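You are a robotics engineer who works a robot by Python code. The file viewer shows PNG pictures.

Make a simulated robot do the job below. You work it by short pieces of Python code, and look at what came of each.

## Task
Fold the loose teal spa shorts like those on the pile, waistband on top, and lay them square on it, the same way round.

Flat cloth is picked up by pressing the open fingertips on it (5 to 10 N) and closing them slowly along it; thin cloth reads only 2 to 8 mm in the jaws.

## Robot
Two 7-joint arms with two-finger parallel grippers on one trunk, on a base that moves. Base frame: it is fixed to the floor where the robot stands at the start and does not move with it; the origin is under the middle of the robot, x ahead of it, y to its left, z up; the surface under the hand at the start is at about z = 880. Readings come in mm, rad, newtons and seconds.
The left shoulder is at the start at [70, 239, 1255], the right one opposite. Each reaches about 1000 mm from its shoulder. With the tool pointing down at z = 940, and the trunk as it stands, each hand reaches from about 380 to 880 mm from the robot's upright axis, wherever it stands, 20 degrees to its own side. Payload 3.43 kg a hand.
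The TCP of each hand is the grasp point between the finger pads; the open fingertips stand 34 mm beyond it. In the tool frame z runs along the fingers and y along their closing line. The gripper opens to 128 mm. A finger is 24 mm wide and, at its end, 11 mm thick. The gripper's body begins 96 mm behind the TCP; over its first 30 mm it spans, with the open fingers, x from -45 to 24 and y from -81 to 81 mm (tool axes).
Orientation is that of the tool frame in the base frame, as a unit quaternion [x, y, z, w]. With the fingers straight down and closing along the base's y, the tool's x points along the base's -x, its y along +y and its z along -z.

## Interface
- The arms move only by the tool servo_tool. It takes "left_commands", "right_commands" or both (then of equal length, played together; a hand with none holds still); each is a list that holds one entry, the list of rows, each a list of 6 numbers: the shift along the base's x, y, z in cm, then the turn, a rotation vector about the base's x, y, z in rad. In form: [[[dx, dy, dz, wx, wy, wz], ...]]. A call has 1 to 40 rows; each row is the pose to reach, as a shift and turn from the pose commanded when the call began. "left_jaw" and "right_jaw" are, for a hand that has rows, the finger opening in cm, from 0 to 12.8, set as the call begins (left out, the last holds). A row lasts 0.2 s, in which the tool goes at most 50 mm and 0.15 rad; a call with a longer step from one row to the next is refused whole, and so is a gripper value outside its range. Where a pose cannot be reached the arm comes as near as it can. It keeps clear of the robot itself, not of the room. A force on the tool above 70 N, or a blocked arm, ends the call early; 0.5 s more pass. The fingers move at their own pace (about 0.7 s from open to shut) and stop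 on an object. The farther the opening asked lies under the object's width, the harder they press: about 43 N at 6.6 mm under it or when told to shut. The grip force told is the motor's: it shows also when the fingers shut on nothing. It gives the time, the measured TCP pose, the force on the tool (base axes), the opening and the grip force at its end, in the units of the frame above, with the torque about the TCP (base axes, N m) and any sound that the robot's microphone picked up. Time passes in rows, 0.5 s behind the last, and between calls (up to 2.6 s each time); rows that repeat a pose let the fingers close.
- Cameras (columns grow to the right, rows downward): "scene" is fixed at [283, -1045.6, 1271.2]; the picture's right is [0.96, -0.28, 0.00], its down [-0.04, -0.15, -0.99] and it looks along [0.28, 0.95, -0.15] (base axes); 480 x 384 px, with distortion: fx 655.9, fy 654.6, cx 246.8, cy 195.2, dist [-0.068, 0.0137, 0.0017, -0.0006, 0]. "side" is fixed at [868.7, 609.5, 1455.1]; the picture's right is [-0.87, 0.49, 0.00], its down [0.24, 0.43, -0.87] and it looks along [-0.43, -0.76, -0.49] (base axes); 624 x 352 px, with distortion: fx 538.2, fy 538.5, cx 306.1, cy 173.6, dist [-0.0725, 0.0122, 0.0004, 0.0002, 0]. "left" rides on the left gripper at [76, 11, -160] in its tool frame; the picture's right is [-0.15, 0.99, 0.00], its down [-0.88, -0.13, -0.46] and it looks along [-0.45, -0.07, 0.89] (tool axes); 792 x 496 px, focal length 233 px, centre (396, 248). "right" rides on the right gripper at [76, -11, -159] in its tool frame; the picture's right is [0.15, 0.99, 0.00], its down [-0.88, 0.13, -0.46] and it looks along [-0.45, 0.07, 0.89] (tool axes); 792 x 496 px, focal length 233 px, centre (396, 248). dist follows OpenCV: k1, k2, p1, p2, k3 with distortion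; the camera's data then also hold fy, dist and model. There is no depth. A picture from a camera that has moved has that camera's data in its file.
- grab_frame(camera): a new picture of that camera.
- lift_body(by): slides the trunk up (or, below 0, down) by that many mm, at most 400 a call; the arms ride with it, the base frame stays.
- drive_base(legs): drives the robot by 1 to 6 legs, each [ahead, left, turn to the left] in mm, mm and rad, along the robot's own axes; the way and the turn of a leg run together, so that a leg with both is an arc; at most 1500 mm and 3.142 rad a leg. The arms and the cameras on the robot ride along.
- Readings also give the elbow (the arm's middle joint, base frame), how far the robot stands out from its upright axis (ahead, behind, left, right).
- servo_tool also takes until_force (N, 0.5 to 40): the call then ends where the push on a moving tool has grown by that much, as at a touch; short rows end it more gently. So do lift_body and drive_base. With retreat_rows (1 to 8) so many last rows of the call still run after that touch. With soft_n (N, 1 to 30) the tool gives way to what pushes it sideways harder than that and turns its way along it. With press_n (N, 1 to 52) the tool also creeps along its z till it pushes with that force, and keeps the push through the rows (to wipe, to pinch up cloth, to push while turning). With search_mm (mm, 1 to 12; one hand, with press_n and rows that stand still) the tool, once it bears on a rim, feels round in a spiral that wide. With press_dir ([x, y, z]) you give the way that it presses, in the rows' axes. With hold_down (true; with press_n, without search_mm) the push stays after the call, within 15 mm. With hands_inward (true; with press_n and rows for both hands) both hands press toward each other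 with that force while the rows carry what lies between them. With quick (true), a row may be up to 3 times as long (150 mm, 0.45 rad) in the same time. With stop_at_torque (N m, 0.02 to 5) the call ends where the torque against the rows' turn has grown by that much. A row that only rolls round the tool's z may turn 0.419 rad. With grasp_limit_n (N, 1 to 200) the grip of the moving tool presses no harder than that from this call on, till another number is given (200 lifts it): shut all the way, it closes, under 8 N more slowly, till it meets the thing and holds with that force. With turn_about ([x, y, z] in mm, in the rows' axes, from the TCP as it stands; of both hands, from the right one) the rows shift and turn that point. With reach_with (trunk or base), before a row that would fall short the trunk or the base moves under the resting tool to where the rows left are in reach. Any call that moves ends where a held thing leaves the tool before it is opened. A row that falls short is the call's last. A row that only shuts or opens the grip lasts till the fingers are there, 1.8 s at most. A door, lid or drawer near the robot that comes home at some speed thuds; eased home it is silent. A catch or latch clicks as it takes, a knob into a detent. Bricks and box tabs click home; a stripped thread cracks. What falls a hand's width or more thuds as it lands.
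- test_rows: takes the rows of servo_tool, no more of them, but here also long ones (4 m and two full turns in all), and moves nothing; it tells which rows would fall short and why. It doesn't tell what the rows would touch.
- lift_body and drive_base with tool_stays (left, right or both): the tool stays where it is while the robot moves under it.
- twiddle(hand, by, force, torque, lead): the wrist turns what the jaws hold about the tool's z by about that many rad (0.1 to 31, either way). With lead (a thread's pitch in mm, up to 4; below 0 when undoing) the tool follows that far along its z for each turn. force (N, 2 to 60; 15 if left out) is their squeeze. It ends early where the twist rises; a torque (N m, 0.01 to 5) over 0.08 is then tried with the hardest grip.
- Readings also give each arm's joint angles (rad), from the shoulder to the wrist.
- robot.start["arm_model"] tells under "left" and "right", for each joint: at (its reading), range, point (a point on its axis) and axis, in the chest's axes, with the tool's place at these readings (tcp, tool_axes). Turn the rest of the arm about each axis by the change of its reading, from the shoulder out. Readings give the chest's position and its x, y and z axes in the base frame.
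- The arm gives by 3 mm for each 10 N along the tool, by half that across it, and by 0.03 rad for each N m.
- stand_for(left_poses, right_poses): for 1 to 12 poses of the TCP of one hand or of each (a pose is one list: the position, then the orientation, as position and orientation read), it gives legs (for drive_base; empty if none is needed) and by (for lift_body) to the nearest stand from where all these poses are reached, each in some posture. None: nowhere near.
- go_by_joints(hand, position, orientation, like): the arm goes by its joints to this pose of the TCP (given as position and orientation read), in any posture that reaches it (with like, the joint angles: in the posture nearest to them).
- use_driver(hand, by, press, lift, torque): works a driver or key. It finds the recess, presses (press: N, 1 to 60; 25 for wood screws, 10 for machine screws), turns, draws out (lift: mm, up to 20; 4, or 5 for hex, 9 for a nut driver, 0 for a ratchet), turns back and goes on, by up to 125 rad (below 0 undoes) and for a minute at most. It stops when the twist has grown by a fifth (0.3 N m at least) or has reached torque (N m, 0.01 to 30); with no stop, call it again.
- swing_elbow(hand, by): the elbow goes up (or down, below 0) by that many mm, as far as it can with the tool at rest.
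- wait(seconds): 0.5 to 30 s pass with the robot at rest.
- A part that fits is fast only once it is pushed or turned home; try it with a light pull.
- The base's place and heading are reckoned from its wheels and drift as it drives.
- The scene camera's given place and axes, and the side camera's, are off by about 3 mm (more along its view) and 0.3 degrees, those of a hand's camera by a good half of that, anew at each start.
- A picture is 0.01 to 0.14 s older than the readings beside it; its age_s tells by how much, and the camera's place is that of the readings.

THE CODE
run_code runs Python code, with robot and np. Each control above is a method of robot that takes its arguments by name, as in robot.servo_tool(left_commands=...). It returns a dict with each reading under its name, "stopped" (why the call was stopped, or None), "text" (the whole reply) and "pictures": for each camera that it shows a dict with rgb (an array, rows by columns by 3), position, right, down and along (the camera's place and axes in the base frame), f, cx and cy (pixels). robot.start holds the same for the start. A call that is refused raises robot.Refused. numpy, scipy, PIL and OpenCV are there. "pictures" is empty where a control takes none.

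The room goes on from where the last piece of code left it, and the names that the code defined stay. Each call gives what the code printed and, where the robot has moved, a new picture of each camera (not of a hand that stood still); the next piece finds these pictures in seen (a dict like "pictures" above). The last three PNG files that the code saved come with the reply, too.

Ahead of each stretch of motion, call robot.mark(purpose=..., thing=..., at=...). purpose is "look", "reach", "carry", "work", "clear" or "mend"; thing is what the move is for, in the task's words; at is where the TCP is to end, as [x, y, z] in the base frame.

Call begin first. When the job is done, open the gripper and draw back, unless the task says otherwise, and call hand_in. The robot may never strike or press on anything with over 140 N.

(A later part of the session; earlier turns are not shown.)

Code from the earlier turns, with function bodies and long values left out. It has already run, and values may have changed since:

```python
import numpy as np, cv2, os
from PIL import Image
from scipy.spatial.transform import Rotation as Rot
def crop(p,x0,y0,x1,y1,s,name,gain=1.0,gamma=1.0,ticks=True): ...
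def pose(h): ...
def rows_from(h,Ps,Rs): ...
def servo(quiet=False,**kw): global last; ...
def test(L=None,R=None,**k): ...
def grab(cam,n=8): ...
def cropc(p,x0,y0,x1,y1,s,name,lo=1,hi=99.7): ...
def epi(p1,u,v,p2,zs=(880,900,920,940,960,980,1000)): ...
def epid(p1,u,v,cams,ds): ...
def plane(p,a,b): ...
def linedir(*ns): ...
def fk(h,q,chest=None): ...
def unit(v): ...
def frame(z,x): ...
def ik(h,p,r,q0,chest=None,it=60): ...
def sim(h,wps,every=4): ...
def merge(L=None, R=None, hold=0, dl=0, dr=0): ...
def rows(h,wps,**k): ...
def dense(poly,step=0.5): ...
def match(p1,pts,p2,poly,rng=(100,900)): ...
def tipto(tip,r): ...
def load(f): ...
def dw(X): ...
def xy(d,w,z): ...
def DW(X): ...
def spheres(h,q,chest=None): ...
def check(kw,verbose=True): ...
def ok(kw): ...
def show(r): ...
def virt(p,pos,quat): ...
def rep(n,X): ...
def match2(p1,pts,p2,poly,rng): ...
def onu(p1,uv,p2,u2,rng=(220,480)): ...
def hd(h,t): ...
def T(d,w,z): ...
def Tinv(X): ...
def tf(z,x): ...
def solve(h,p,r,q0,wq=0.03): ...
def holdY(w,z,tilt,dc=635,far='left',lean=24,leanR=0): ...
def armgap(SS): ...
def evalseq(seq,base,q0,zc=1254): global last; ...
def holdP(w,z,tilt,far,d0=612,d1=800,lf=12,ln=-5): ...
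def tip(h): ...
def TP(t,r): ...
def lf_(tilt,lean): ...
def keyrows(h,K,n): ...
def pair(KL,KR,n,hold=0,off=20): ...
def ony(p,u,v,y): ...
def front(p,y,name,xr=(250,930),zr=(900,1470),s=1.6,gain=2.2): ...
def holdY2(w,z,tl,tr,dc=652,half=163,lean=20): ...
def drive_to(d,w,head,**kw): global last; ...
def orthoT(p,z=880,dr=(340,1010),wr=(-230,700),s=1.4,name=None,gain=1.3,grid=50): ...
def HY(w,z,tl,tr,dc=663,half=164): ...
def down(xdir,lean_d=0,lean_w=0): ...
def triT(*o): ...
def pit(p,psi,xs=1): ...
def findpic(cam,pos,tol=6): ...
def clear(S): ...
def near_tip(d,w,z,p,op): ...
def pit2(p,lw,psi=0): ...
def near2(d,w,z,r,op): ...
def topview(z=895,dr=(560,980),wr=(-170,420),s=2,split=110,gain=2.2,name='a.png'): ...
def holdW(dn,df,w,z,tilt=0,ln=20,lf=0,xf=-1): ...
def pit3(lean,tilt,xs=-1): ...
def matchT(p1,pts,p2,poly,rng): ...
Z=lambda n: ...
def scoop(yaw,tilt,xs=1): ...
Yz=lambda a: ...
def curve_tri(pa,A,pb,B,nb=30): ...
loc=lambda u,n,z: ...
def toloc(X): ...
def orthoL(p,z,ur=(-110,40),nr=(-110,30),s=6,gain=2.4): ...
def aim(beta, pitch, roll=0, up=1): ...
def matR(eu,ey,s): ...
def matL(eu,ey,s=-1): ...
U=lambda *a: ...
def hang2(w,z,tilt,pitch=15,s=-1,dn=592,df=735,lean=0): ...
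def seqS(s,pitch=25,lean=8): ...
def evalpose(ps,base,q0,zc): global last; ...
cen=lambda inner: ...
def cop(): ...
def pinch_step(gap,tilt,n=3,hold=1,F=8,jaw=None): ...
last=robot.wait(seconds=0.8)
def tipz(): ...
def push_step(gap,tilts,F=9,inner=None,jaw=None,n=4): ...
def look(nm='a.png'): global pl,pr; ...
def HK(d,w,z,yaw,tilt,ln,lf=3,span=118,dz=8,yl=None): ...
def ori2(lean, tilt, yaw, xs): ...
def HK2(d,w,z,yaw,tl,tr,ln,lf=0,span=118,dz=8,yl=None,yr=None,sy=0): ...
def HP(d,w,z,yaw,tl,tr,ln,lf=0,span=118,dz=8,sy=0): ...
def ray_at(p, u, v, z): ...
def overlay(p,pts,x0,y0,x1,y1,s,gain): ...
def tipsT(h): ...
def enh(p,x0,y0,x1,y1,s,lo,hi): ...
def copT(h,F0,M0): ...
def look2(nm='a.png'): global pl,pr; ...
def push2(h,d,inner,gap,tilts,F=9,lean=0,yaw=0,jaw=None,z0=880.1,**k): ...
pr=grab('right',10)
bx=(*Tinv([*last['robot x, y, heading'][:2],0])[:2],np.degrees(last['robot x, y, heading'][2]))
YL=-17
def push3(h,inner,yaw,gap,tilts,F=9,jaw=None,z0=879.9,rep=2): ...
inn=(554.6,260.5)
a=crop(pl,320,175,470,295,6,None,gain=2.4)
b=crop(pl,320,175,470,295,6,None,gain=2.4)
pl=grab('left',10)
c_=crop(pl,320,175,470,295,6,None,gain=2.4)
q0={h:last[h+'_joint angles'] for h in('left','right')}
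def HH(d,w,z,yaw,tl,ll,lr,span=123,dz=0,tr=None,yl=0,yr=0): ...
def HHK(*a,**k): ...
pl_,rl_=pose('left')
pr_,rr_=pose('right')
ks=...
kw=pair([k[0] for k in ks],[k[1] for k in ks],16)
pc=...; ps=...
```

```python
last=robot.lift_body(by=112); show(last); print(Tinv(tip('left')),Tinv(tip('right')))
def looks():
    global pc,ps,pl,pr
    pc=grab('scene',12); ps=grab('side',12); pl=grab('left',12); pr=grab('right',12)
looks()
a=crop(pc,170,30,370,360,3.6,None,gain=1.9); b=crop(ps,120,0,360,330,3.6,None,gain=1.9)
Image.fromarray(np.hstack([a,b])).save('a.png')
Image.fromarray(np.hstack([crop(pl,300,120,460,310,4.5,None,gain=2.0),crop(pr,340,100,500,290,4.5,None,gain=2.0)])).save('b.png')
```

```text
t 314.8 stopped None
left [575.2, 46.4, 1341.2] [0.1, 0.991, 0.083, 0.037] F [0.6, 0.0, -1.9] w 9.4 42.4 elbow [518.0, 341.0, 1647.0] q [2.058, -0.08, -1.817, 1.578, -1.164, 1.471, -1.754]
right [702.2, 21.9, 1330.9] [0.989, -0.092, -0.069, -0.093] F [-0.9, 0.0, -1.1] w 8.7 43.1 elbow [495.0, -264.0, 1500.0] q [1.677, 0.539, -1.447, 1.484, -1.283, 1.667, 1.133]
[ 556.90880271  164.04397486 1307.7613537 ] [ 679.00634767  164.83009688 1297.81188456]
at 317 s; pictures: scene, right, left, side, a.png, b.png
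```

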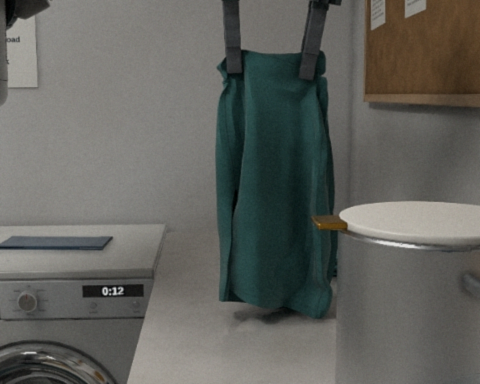

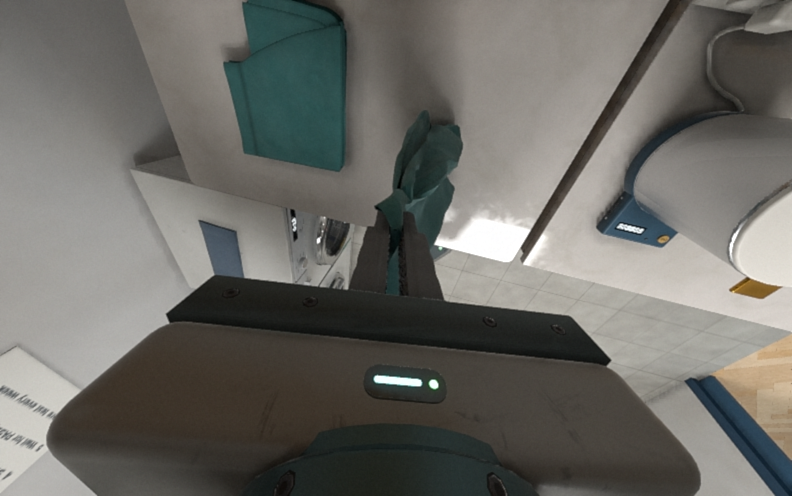

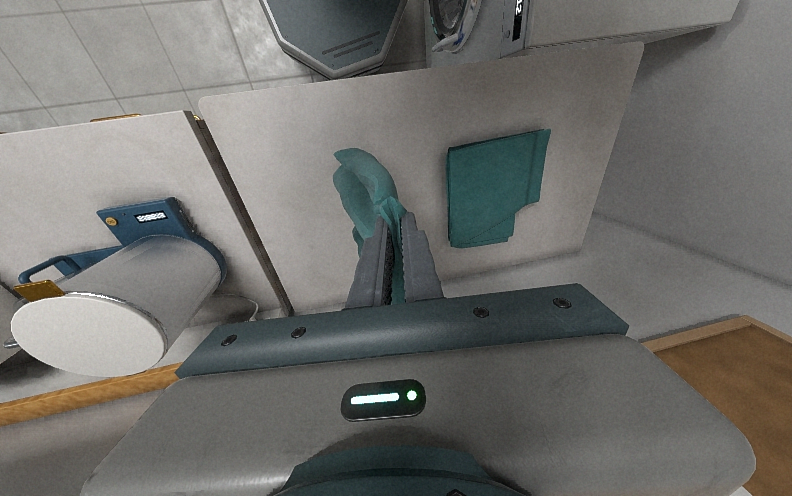

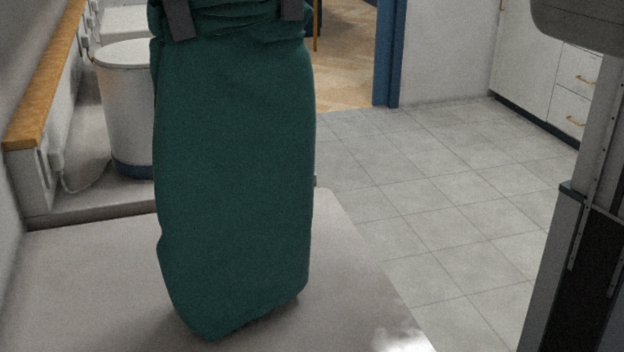

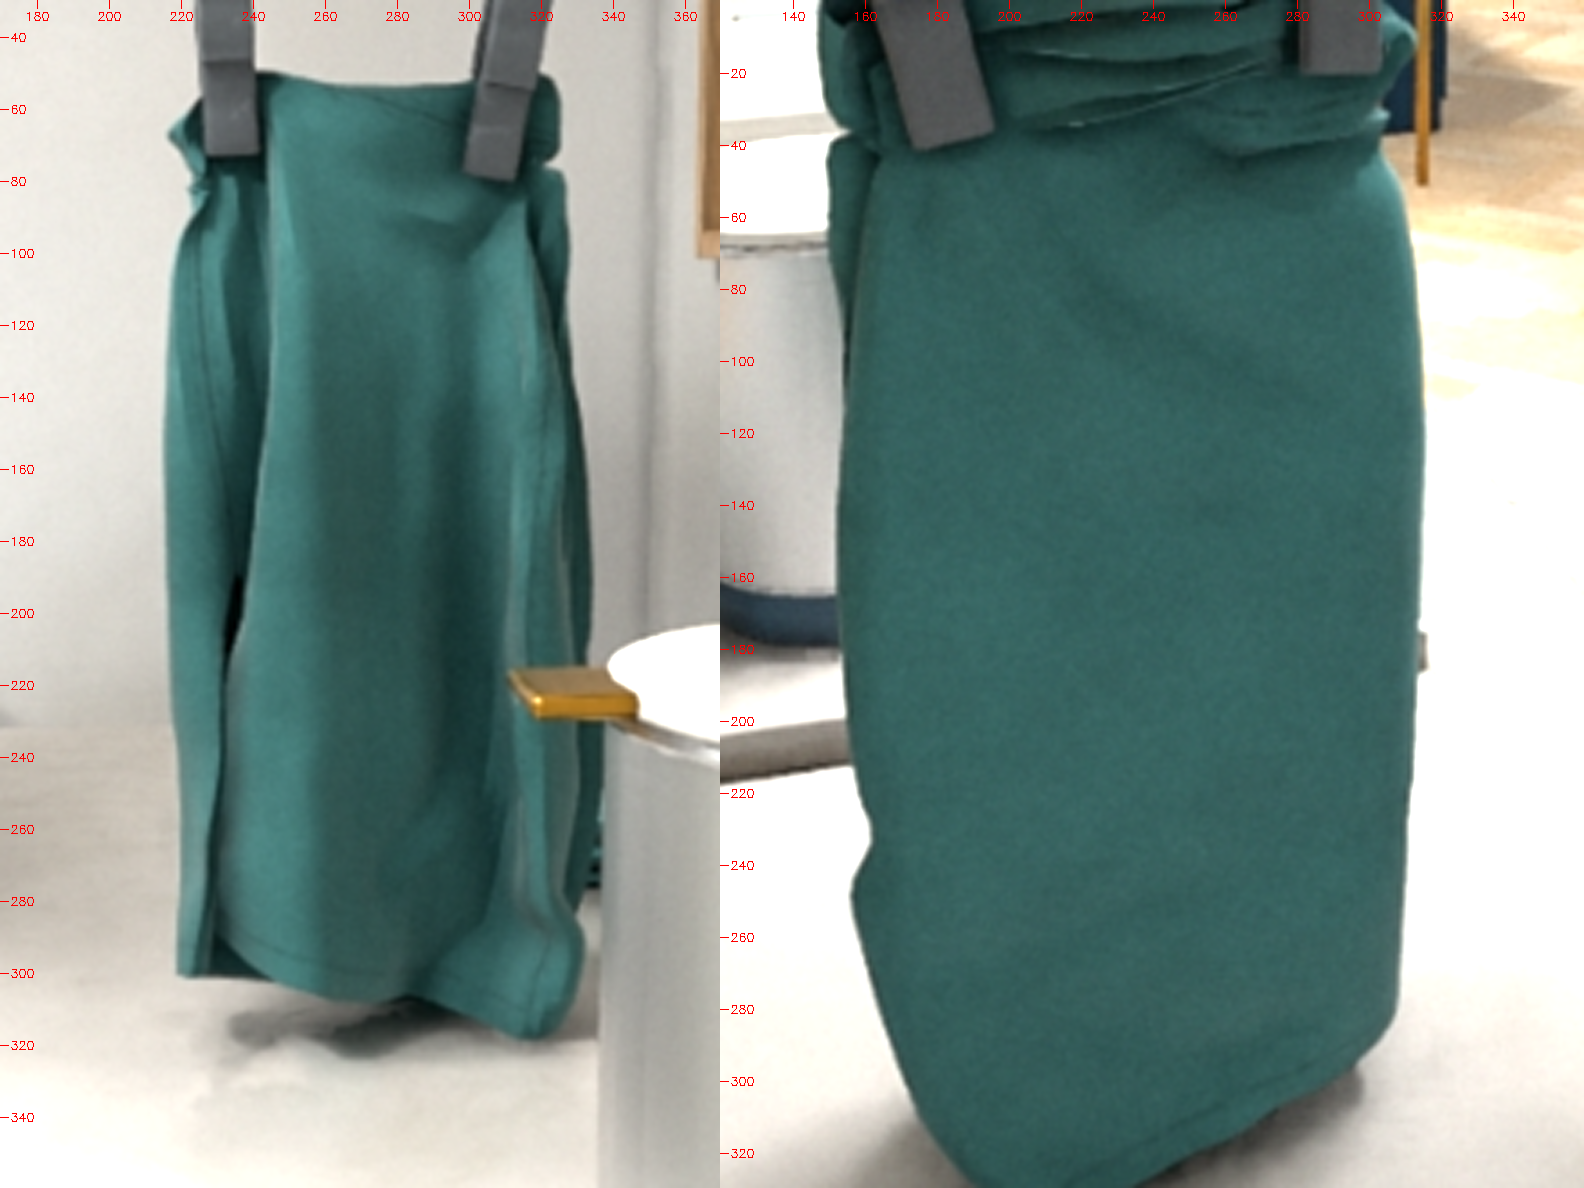

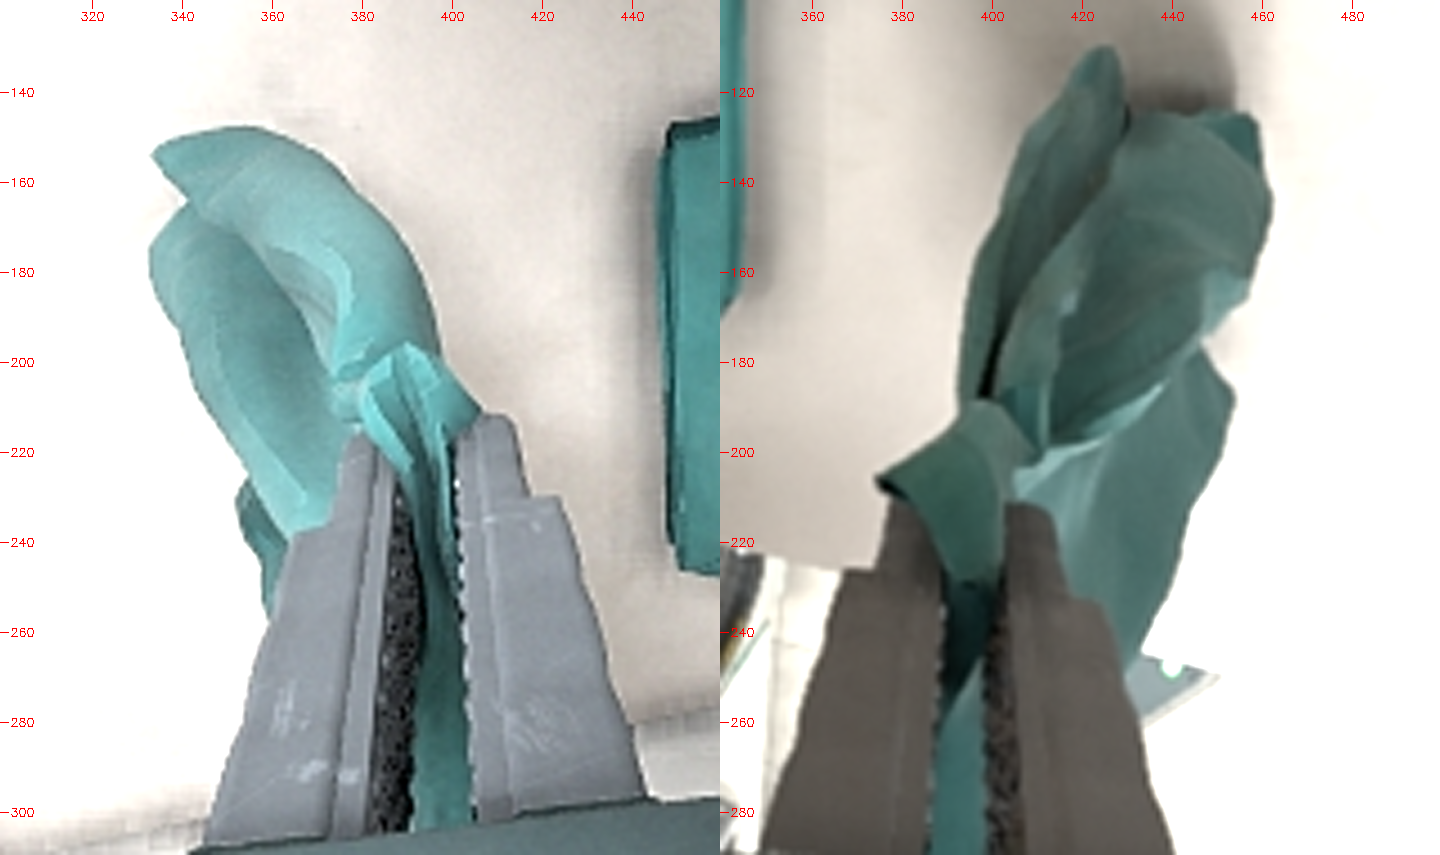

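```python
pr=grab('right',30); pl=grab('left',30); ps=grab('side',20); pc=grab('scene',20)
a=crop(pr,385,100,475,215,9,None,gain=2.6); b=crop(pl,325,140,415,255,9,None,gain=2.0)
Image.fromarray(np.hstack([a,b])).save('a.png')
a=crop(pc,205,220,345,330,6,None,gain=2.2); b=crop(ps,145,220,320,352,5,None,gain=2.2)
Image.fromarray(np.hstack([a,b])).save('b.png')
a=orthoT(pr,z=900,dr=(480,880),wr=(0,300),s=2.4,gain=2.2,grid=50); b=orthoT(pl,z=900,dr=(480,880),wr=(0,300),s=2.4,gain=1.8,grid=50)
Image.fromarray(np.hstack([a,b])).save('c.png')
```

```text
at 317 s; pictures: a.png, b.png, c.png
```

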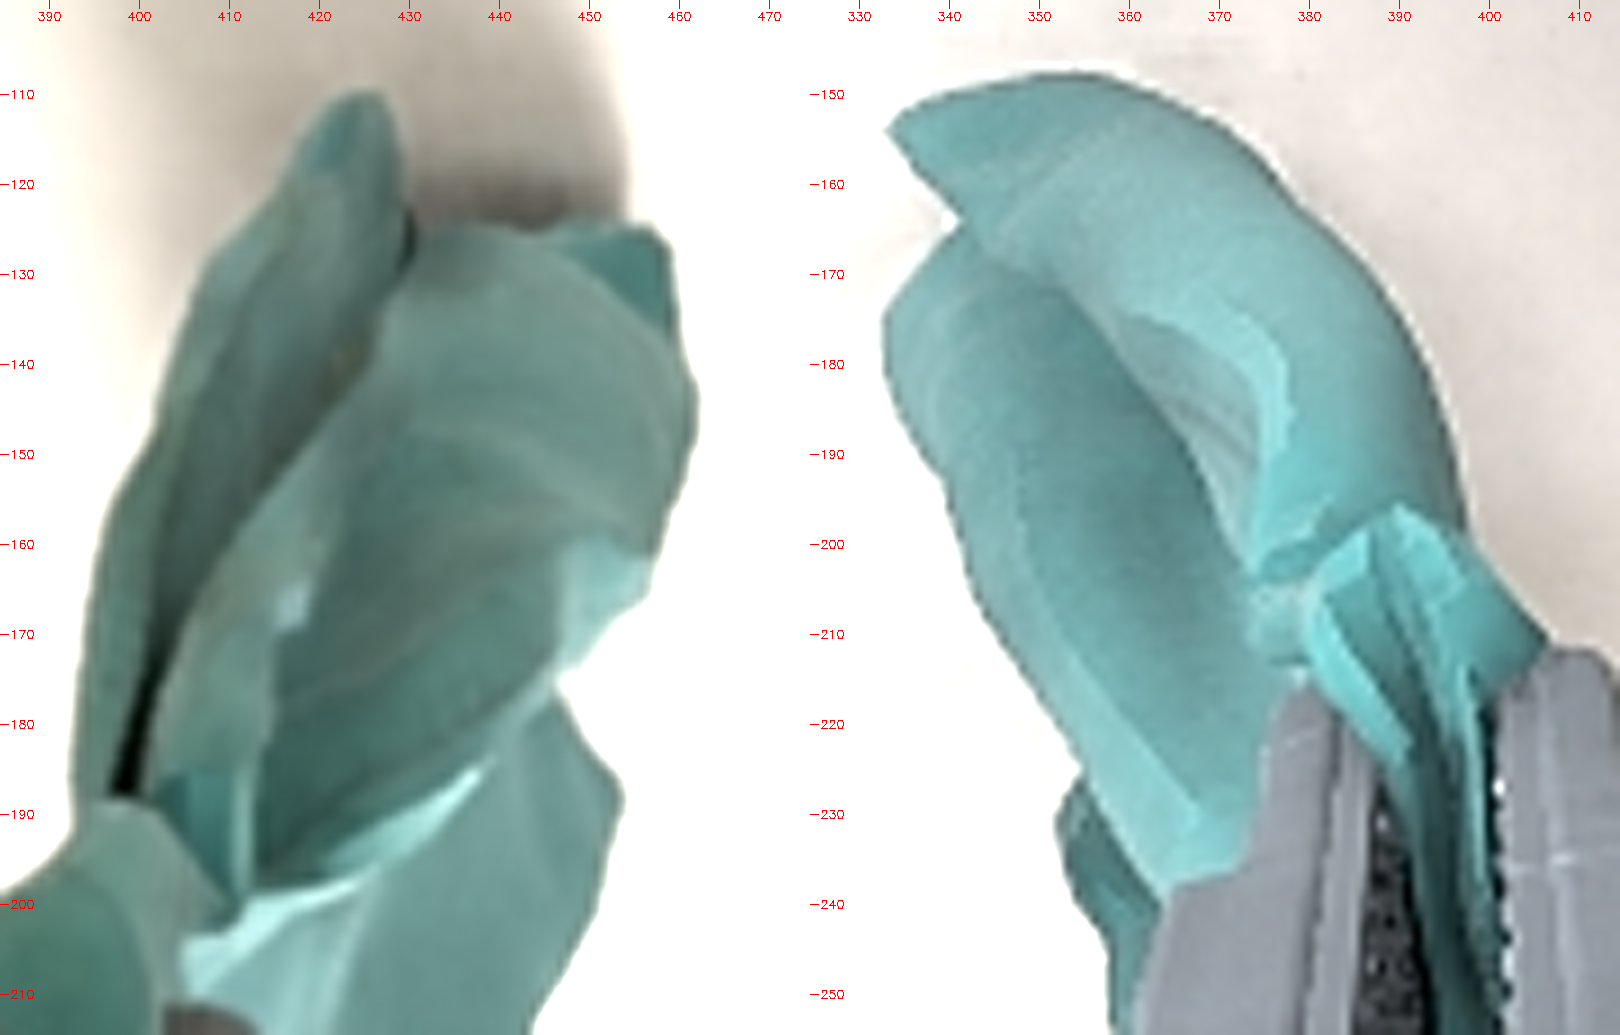

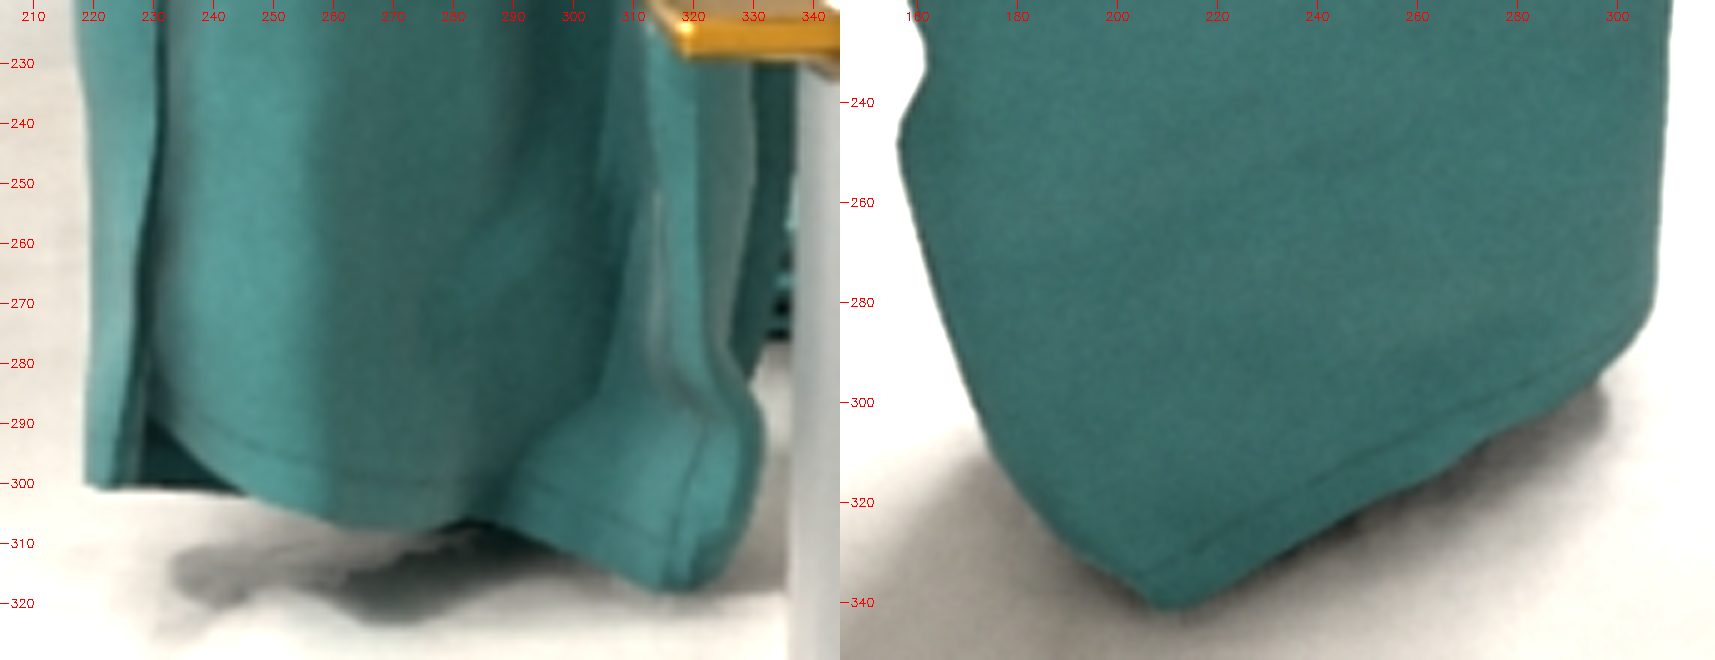

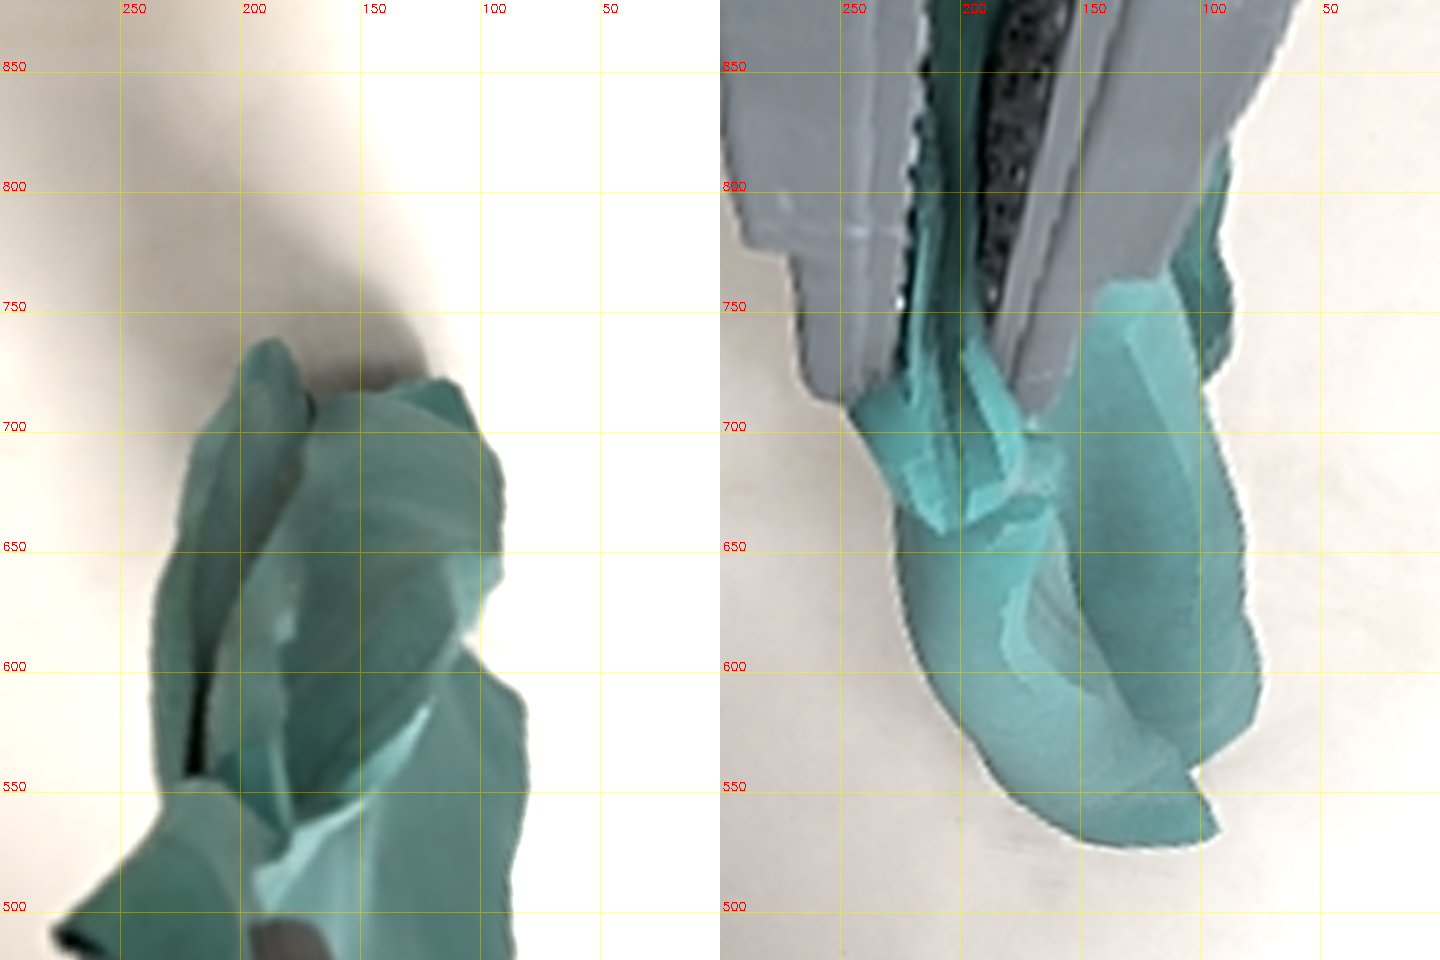

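```python
am=robot.start['arm_model']
for h in am:
    try: print(h,[j['range'] for j in am[h]['joints']])
    except Exception as e: print(h,am[h].keys() if hasattr(am[h],'keys') else type(am[h]),e); break
q0={h:last[h+'_joint angles'] for h in('left','right')}; zc=last['chest position'][2]; print(zc)
for base,w in((bx,200),((59,199,18.56),350),((59,199,18.56),560)):
  for z in(1340,1250):
    for tl in(-5,-15,-25):
        e=evalpose(HH(575,w,z,0,tl,10,-5,span=120),base,q0,zc)
        print(np.round(base),w,z,tl,np.round(e[:4]),e[4]['right'].round(2),e[4]['left'].round(2))
```

```text
left dict_keys(['at', 'range', 'point', 'axis', 'slides', 'tcp', 'tool_axes']) 'joints'
1454.8
[ 24. 196.  -2.] 200 1340 -5 [  0. 143.  50.  54.] [ 1.79  0.31 -1.54  1.26 -1.35  1.84  1.14] [ 2.05  0.17 -1.76  1.76 -1.27  1.28 -1.75]
[ 24. 196.  -2.] 200 1340 -15 [  0. 143.  49.  54.] [ 1.82  0.2  -1.62  1.17 -1.38  1.94  1.14] [ 1.99  0.28 -1.71  1.83 -1.3   1.16 -1.74]
[ 24. 196.  -2.] 200 1340 -25 [  0. 143.  44.  54.] [ 1.89  0.09 -1.83  1.07 -1.3   1.96  1.09] [ 1.92  0.38 -1.67  1.89 -1.33  1.04 -1.75]
[ 24. 196.  -2.] 200 1250 -5 [  0. 143.  53.  54.] [ 1.68  0.33 -1.59  1.34 -1.43  1.73  1.17] [ 1.94  0.15 -1.85  1.83 -1.43  1.17 -1.66]
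[ 24. 196.  -2.] 200 1250 -15 [  0. 143.  53.  54.] [ 1.7   0.23 -1.66  1.24 -1.45  1.83  1.18] [ 1.88  0.27 -1.81  1.89 -1.48  1.06 -1.66]
[ 24. 196.  -2.] 200 1250 -25 [  0. 143.  52.  54.] [ 1.71  0.12 -1.73  1.14 -1.48  1.94  1.16] [ 1.8   0.38 -1.76  1.94 -1.52  0.94 -1.68]
[ 59. 199.  19.] 350 1340 -5 [  0. 143.  67.  54.] [ 1.8   0.54 -1.54  1.48 -1.3   1.83  1.51] [ 2.    0.11 -1.68  1.72 -1.26  1.29 -2.07]
[ 59. 199.  19.] 350 1340 -15 [  0. 143.  67.  54.] [ 1.82  0.43 -1.61  1.37 -1.29  1.95  1.49] [ 1.92  0.2  -1.63  1.74 -1.24  1.21 -2.11]
[ 59. 199.  19.] 350 1340 -25 [  0. 143.  65.  54.] [ 1.92  0.31 -1.87  1.24 -1.18  1.96  1.42] [ 1.83  0.28 -1.58  1.76 -1.2   1.13 -2.17]
[ 59. 199.  19.] 350 1250 -5 [  0. 143.  67.  54.] [ 1.68  0.56 -1.58  1.55 -1.39  1.71  1.52] [ 1.9   0.09 -1.79  1.79 -1.41  1.17 -1.99]
[ 59. 199.  19.] 350 1250 -15 [  0. 143.  67.  54.] [ 1.7   0.45 -1.65  1.43 -1.38  1.84  1.52] [ 1.82  0.19 -1.74  1.8  -1.38  1.08 -2.06]
[ 59. 199.  19.] 350 1250 -25 [  0. 143.  67.  54.] [ 1.7   0.34 -1.71  1.3  -1.37  1.96  1.5 ] [ 1.74  0.28 -1.69  1.81 -1.33  1.01 -2.15]
[ 59. 199.  19.] 560 1340 -5 [  0. 143.  56.  54.] [ 1.79 -0.07 -1.58  0.6  -1.38  1.85  1.21] [ 1.96  0.46 -1.74  1.67 -1.26  1.35 -2.47]
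[ 59. 199.  19.] 560 1340 -15 [ 16. 152.  28.  44.] [ 1.8  -0.3  -1.93  0.17 -1.19  1.96  0.98] [ 1.88  0.52 -1.66  1.62 -1.18  1.33 -2.55]
[ 59. 199.  19.] 560 1340 -25 [ 48. 170.  21.  28.] [ 1.84 -0.35 -2.52  0.23 -0.69  1.96  0.97] [ 1.79  0.57 -1.58  1.58 -1.09  1.32 -2.63]
[ 59. 199.  19.] 560 1250 -5 [  0. 143.  59.  54.] [ 1.67 -0.01 -1.61  0.74 -1.42  1.73  1.28] [ 1.87  0.46 -1.84  1.73 -1.37  1.21 -2.43]
[ 59. 199.  19.] 560 1250 -15 [  5. 146.  36.  51.] [ 1.65 -0.3  -1.68  0.18 -1.5   1.89  0.99] [ 1.78  0.53 -1.75  1.68 -1.27  1.19 -2.54]
[ 59. 199.  19.] 560 1250 -25 [ 38. 164.  28.  33.] [ 1.65 -0.34 -1.8   0.17 -1.48  1.96  1.01] [ 1.68  0.59 -1.66  1.63 -1.17  1.18 -2.65]
at 317 s; pictures: none, as the robot has not moved
```

```python
ks=[HHK(528,160,1298,0,4,4,-9,span=120,dz=-11),HHK(505,172,1285,0,-2,4,-9,span=120,dz=-7),HHK(503,235,1225,0,-6,4,-9,span=120,dz=-2),HHK(503,305,1150,0,-8,4,-9,span=120,dz=0)]
kw=pair([k[0] for k in ks],[k[1] for k in ks],18)
if ok(kw):
    robot.mark(purpose='mend',thing='legs of the teal spa shorts',at=ks[-1][0][0].round().tolist())
    servo(**kw)
    looks()
    crop(pc,150,100,370,360,4.5,'a.png',gain=1.9)
    a=orthoT(pr,z=890,dr=(420,860),wr=(60,380),s=2.4,gain=2.0,grid=50); b=orthoT(pl,z=890,dr=(420,860),wr=(60,380),s=2.4,gain=1.8,grid=50)
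    Image.fromarray(np.hstack([a,b])).save('b.png')
```

```text
grip distance [125. 124. 124. 124. 123. 123. 123. 123. 123.]
max step 2.7 0.028 total turn 0.31
max step 2.62 0.028 total turn 0.31
rows 18 arm-arm 41 at 0 ik err {'left': np.float64(0.0), 'right': np.float64(0.0)} {'left': [1.83, 0.43, -2.0, 2.12, -1.6, 1.03, -1.63], 'right': [1.55, 0.1, -1.65, 1.29, -1.44, 1.65, 1.36]}
every row is in reach
t 322.1 stopped None
left [551.2, 205.9, 1184.9] [0.099, 0.992, -0.072, 0.03] F [0.3, 0.2, -1.0] w 9.2 41.5 elbow [540.0, 554.0, 1546.0] q [1.831, 0.422, -1.99, 2.135, -1.606, 1.044, -1.611]
right [676.4, 180.8, 1184.0] [0.99, -0.101, -0.084, 0.059] F [-0.2, -0.5, -0.8] w 8.7 42.2 elbow [550.0, -92.0, 1445.0] q [1.552, 0.119, -1.644, 1.326, -1.449, 1.653, 1.372]
at 322 s; pictures: scene, right, left, side, a.png, b.png
```

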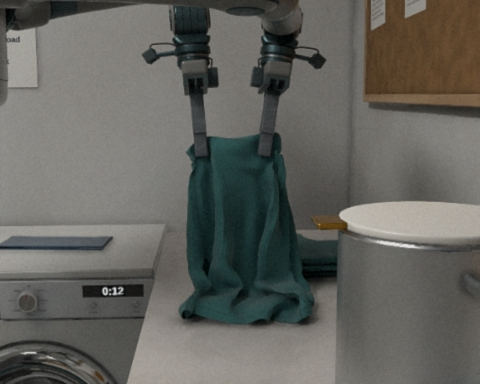

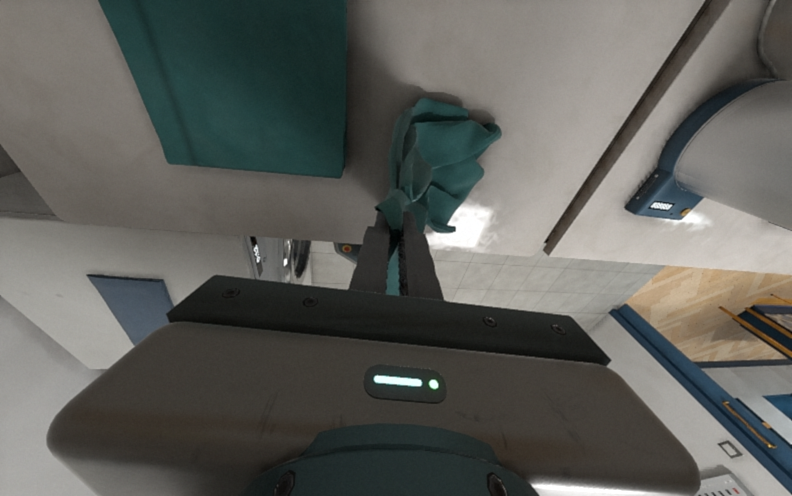

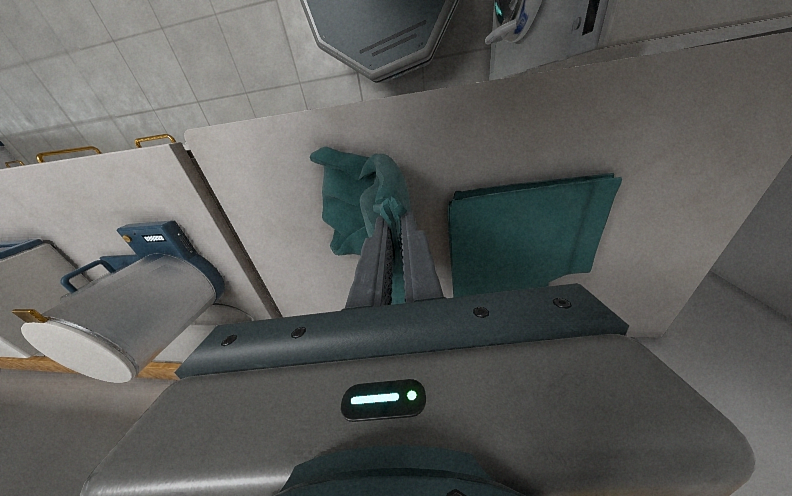

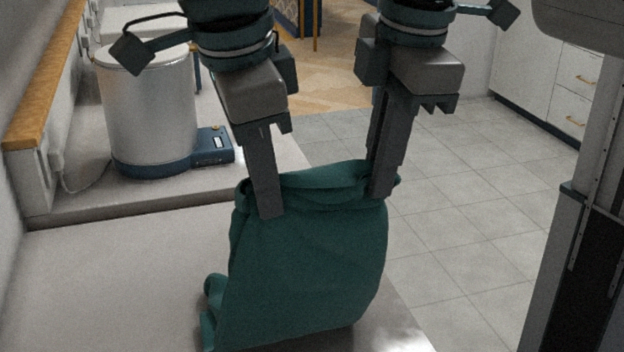

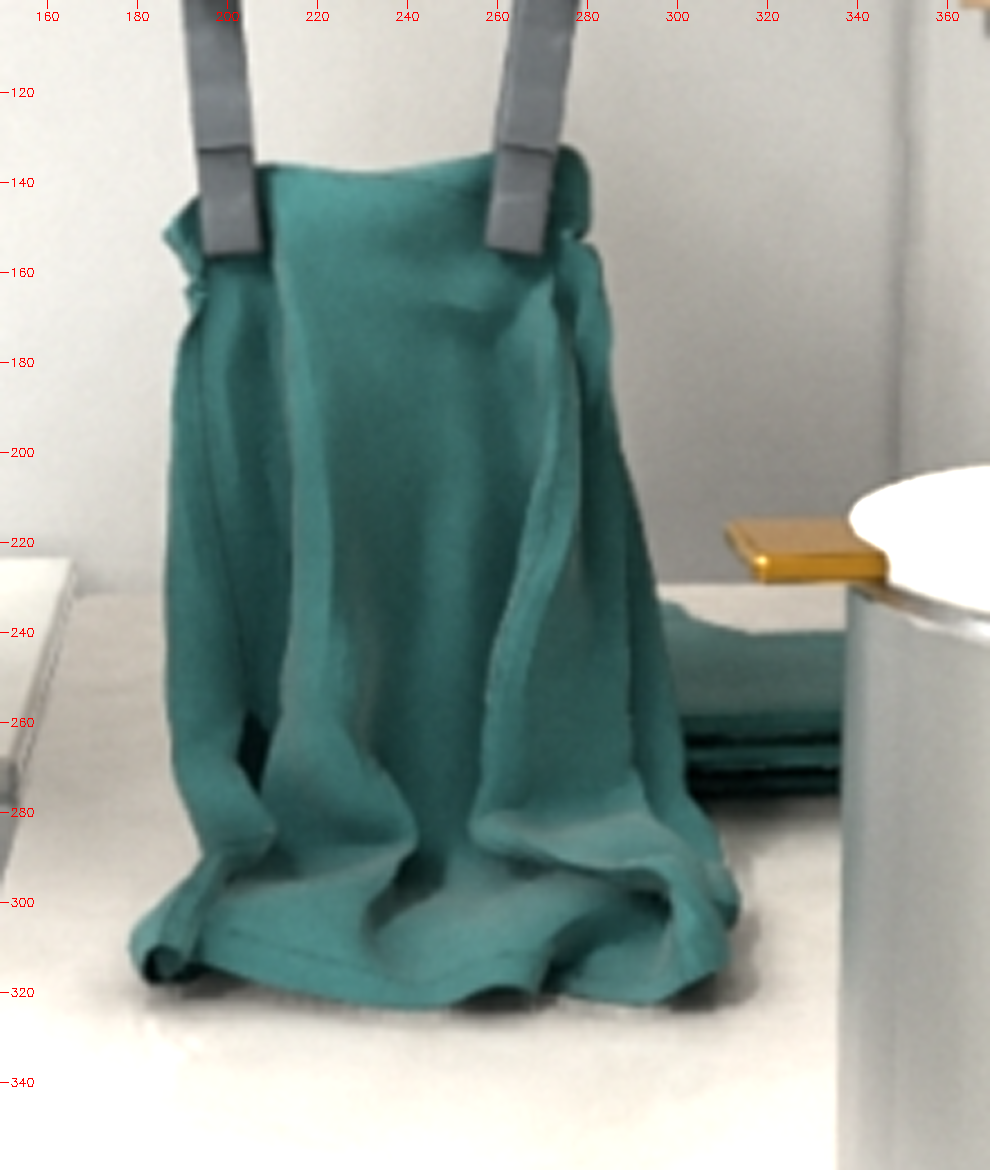

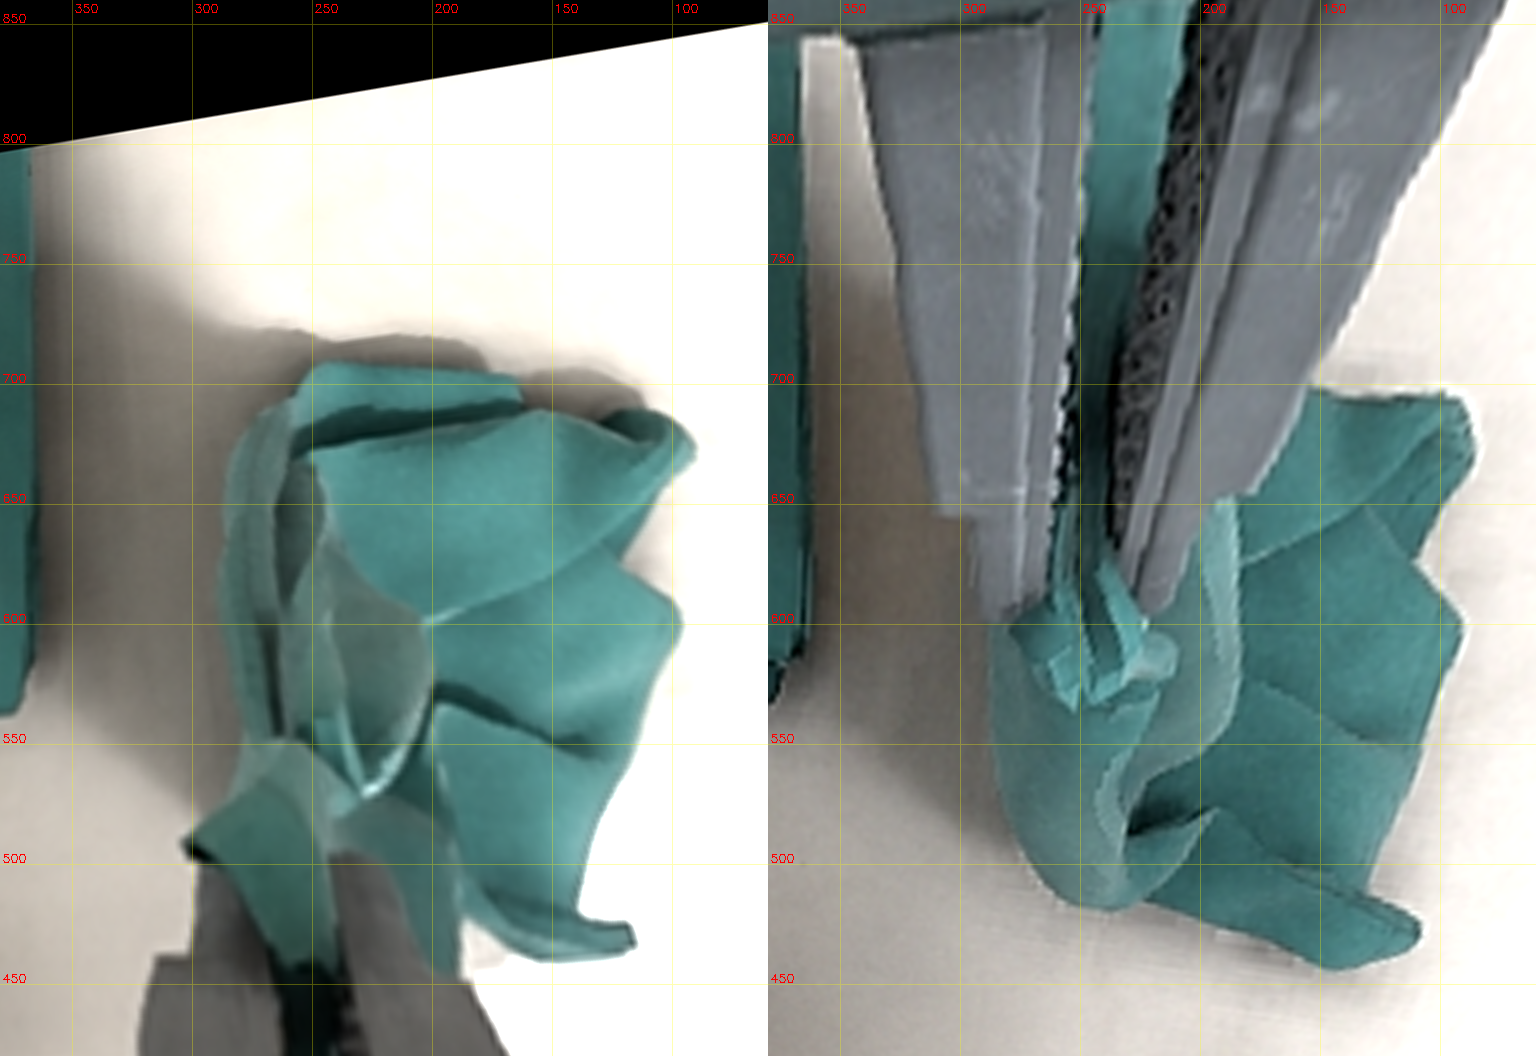

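```python
q0={h:last[h+'_joint angles'] for h in('left','right')}; zc=last['chest position'][2]
for h in am: print(h,np.round(am[h]['range'],2).tolist())
def lay(psi,C,z):
    a=np.radians(psi); y=np.array([np.sin(a),-np.cos(a)]); x=np.array([np.cos(a),np.sin(a)]); h=z-880
    s=402-0.62*h; return x,y,np.array(C)+s*y+70*x
for psi,C,z in((-45,(740,300),1080),(-60,(760,260),1080),(-75,(760,220),1080),(-90,(770,170),1080),(-90,(800,170),1000),(-60,(790,260),1000)):
    x,y,H=lay(psi,C,z); L=np.array(C)-121*x
    R=(T(*C,z),Yz(psi)*pit3(-5,-10,1))
    e=evalpose({'left':(T(*L,z),Yz(max(psi,-60))*pit3(8,-10,-1)),'right':R},bx,q0,zc); print(psi,C,z,'H',H.round(),'both',np.round(e[:4]),e[4]['right'].round(2),e[4]['left'].round(2))
    G=H-25*x-30*y
    for fl in(0,180):
        r=Yz(psi)*pit3(0,10,-1)*Rot.from_euler('z',fl,degrees=True); qq=dict(q0); qq['right']=e[4]['right']; ql=np.array(q0['left']); ql[6]+=np.radians(psi+fl); ql[6]=np.clip(ql[6],-2.9,2.9); qq['left']=ql
        f=evalpose({'left':(T(*G,885),r),'right':R},bx,qq,zc); print('    hem',fl,np.round(f[:4]),f[4]['left'].round(2))
```

```text
left [[-1.15, 2.97], [-0.4, 2.57], [-2.57, 2.57], [0.03, 2.51], [-2.86, 2.86], [-2.01, 2.01], [-3.0, 3.0]]
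right [[-1.15, 2.97], [-0.4, 2.57], [-2.57, 2.57], [0.03, 2.51], [-2.86, 2.86], [-2.01, 2.01], [-3.0, 3.0]]
-45 (740, 300) 1080 H [593.  54.] both [ 30. 104.  67.  54.] [ 1.44 -0.07 -1.67  0.58 -1.47  1.58  1.6 ] [ 1.45  0.49 -1.69  1.57 -1.57  1.23 -2.95]
    hem 0 [  0. 104.  67. 182.] [ 1.26 -0.35 -2.12  0.99 -1.76  1.14 -2.57]
    hem 180 [  0. 104.  67. 182.] [ 1.26 -0.35 -2.12  0.99 -1.76  1.14  0.57]
-60 (760, 260) 1080 H [554.  60.] both [101.  85.  86.  67.] [ 1.44  0.02 -1.66  0.61 -1.45  1.56  1.8 ] [ 1.62  0.37 -1.95  1.58 -1.57  1.04 -2.95]
    hem 0 [  0.  85.  93. 182.] [ 1.32 -0.32 -2.19  1.19 -1.8   1.06 -2.65]
    hem 180 [  0.  85.  93. 182.] [ 1.32 -0.32 -2.19  1.19 -1.8   1.06  0.49]
-75 (760, 220) 1080 H [510.  80.] both [110.  86.  93.  59.] [ 1.44  0.18 -1.65  0.81 -1.43  1.52  2.1 ] [ 1.6   0.3  -1.93  1.49 -1.57  1.05 -2.95]
    hem 0 [  0.  86. 146. 182.] [ 1.33 -0.24 -2.2   1.4  -1.93  1.04 -2.74]
    hem 180 [  0.  86. 146. 182.] [ 1.33 -0.24 -2.19  1.4  -1.93  1.05  0.4 ]
-90 (770, 170) 1080 H [492. 100.] both [125.  80.  96.  45.] [ 1.44  0.3  -1.65  0.91 -1.41  1.47  2.32] [ 1.57  0.19 -1.9   1.35 -1.57  1.05 -2.95]
    hem 0 [  0.  80. 175. 182.] [ 1.35 -0.19 -2.22  1.5  -1.98  0.99 -2.93]
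    hem 180 [  0.  80. 176. 182.] [ 1.33 -0.17 -2.18  1.5  -2.01  1.03  0.2 ]
-90 (800, 170) 1000 H [472. 100.] both [144.  50. 103.  58.] [ 1.33  0.11 -1.64  0.43 -1.43  1.43  2.04] [ 1.54  0.11 -2.1   1.23 -1.57  0.83 -2.95]
    hem 0 [  0.  50. 109. 205.] [ 1.35 -0.19 -2.22  1.55 -2.02  1.02 -2.87]
    hem 180 [  0.  50. 109. 202.] [ 1.32 -0.17 -2.18  1.55 -2.05  1.05  0.25]
-60 (790, 260) 1000 H [541.  36.] both [115.  77.  74.  71.] [ 1.32 -0.15 -1.64  0.17 -1.5   1.46  1.53] [ 1.6   0.26 -2.19  1.46 -1.57  0.78 -2.95]
    hem 0 [ 23.  77.  12. 189.] [ 1.28 -0.35 -2.16  1.16 -1.83  1.1  -2.64]
    hem 180 [ 23.  77.  12. 186.] [ 1.28 -0.35 -2.16  1.16 -1.83  1.1   0.5 ]
at 322 s; pictures: none, as the robot has not moved
```

```python
def HC(C,z,psi,tl,ll,lr,span=120,dz=0,yl=0):
    a=np.radians(psi); return HH(C[0]-span*np.cos(a),C[1]-span*np.sin(a),z-dz,psi,tl,ll,lr,span=span,dz=dz,yl=yl)
RL=lambda yaw,lean=0,tilt=0:Yz(yaw)*pit3(lean,tilt,-1)
RR=lambda yaw,lean=0,tilt=0:Yz(yaw)*pit3(lean,tilt,1)
seq=[('a',HC((615,225),1240,-8,-2,4,-9)),('b',HC((595,170),1325,-30,5,6,-8)),
 ('c',{'left':(T(480,300,1375),RL(-20,6,5)),'right':(T(560,160,1330),RR(-45,-10,3))}),
 ('d',{'left':(T(470,440,1300),RL(30,5,0)),'right':(T(470,165,1320),RR(-85,-12,0))}),
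 ('e',{'left':(T(460,450,1200),RL(70,0,0)),'right':(T(520,168,1240),RR(-88,-12,-8))}),
 ('f',{'left':(T(450,420,1120),RL(90,0,0)),'right':(T(640,170,1150),RR(-88,-10,-12))}),
 ('g',{'left':(T(450,300,1040),RL(90,0,0)),'right':(T(775,175,1060),RR(-88,-6,-12))}),
 ('h',{'left':(T(470,160,980),RL(90,0,0)),'right':(T(775,175,1060),RR(-88,-6,-12))})]
evalseq(seq,bx,q0,zc)
```

```text
a: l q[2.0, 0.2, -1.9, 2.0, -1.4, 1.2, -1.7] e0/0.00 board418 | r q[1.6, 0.4, -1.6, 1.6, -1.3, 1.7, 1.5] e0/0.00 cupboard141 | arms 58 hands 45
b: l q[2.1, 0.2, -1.7, 2.0, -1.3, 1.4, -2.1] e0/0.00 board422 | r q[1.8, 0.6, -1.5, 1.8, -1.3, 1.6, 1.9] e0/0.00 cupboard94 | arms 63 hands 50
c: l q[2.2, 0.4, -1.7, 2.1, -1.2, 1.4, -2.0] e0/0.00 board440 | r q[1.8, 0.7, -1.5, 1.9, -1.2, 1.6, 2.2] e0/0.00 cupboard95 | arms 101 hands 80
d: l q[2.1, 0.7, -1.9, 2.2, -1.3, 1.4, -1.3] e0/0.00 lwall353 | r q[2.4, 0.6, -2.2, 2.3, -1.0, 0.9, 3.0] e0/0.00 cupboard184 | arms 198 hands 173
e: l q[2.0, 0.7, -2.1, 2.2, -1.4, 1.2, -0.6] e0/0.00 lwall341 | r q[2.2, 0.5, -2.3, 2.1, -1.0, 0.9, 2.8] e0/0.00 cupboard138 | arms 222 hands 169
f: l q[1.8, 0.6, -2.1, 2.2, -1.6, 1.1, -0.1] e0/0.00 pile313 | r q[1.9, 0.4, -2.2, 1.6, -0.9, 1.0, 2.5] e0/0.00 cupboard124 | arms 236 hands 187
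g: l q[1.6, 0.3, -2.1, 2.1, -1.8, 1.1, 0.1] e0/0.00 pile239 | r q[1.6, 0.2, -2.2, 0.8, -0.9, 1.3, 2.1] e0/0.00 board65 | arms 212 hands 219
h: l q[1.5, -0.0, -2.0, 1.8, -1.8, 1.1, 0.1] e0/0.00 table211 | r q[1.6, 0.2, -2.2, 0.8, -0.9, 1.3, 2.1] e0/0.00 board65 | arms 130 hands 177
at 322 s; pictures: none, as the robot has not moved
```

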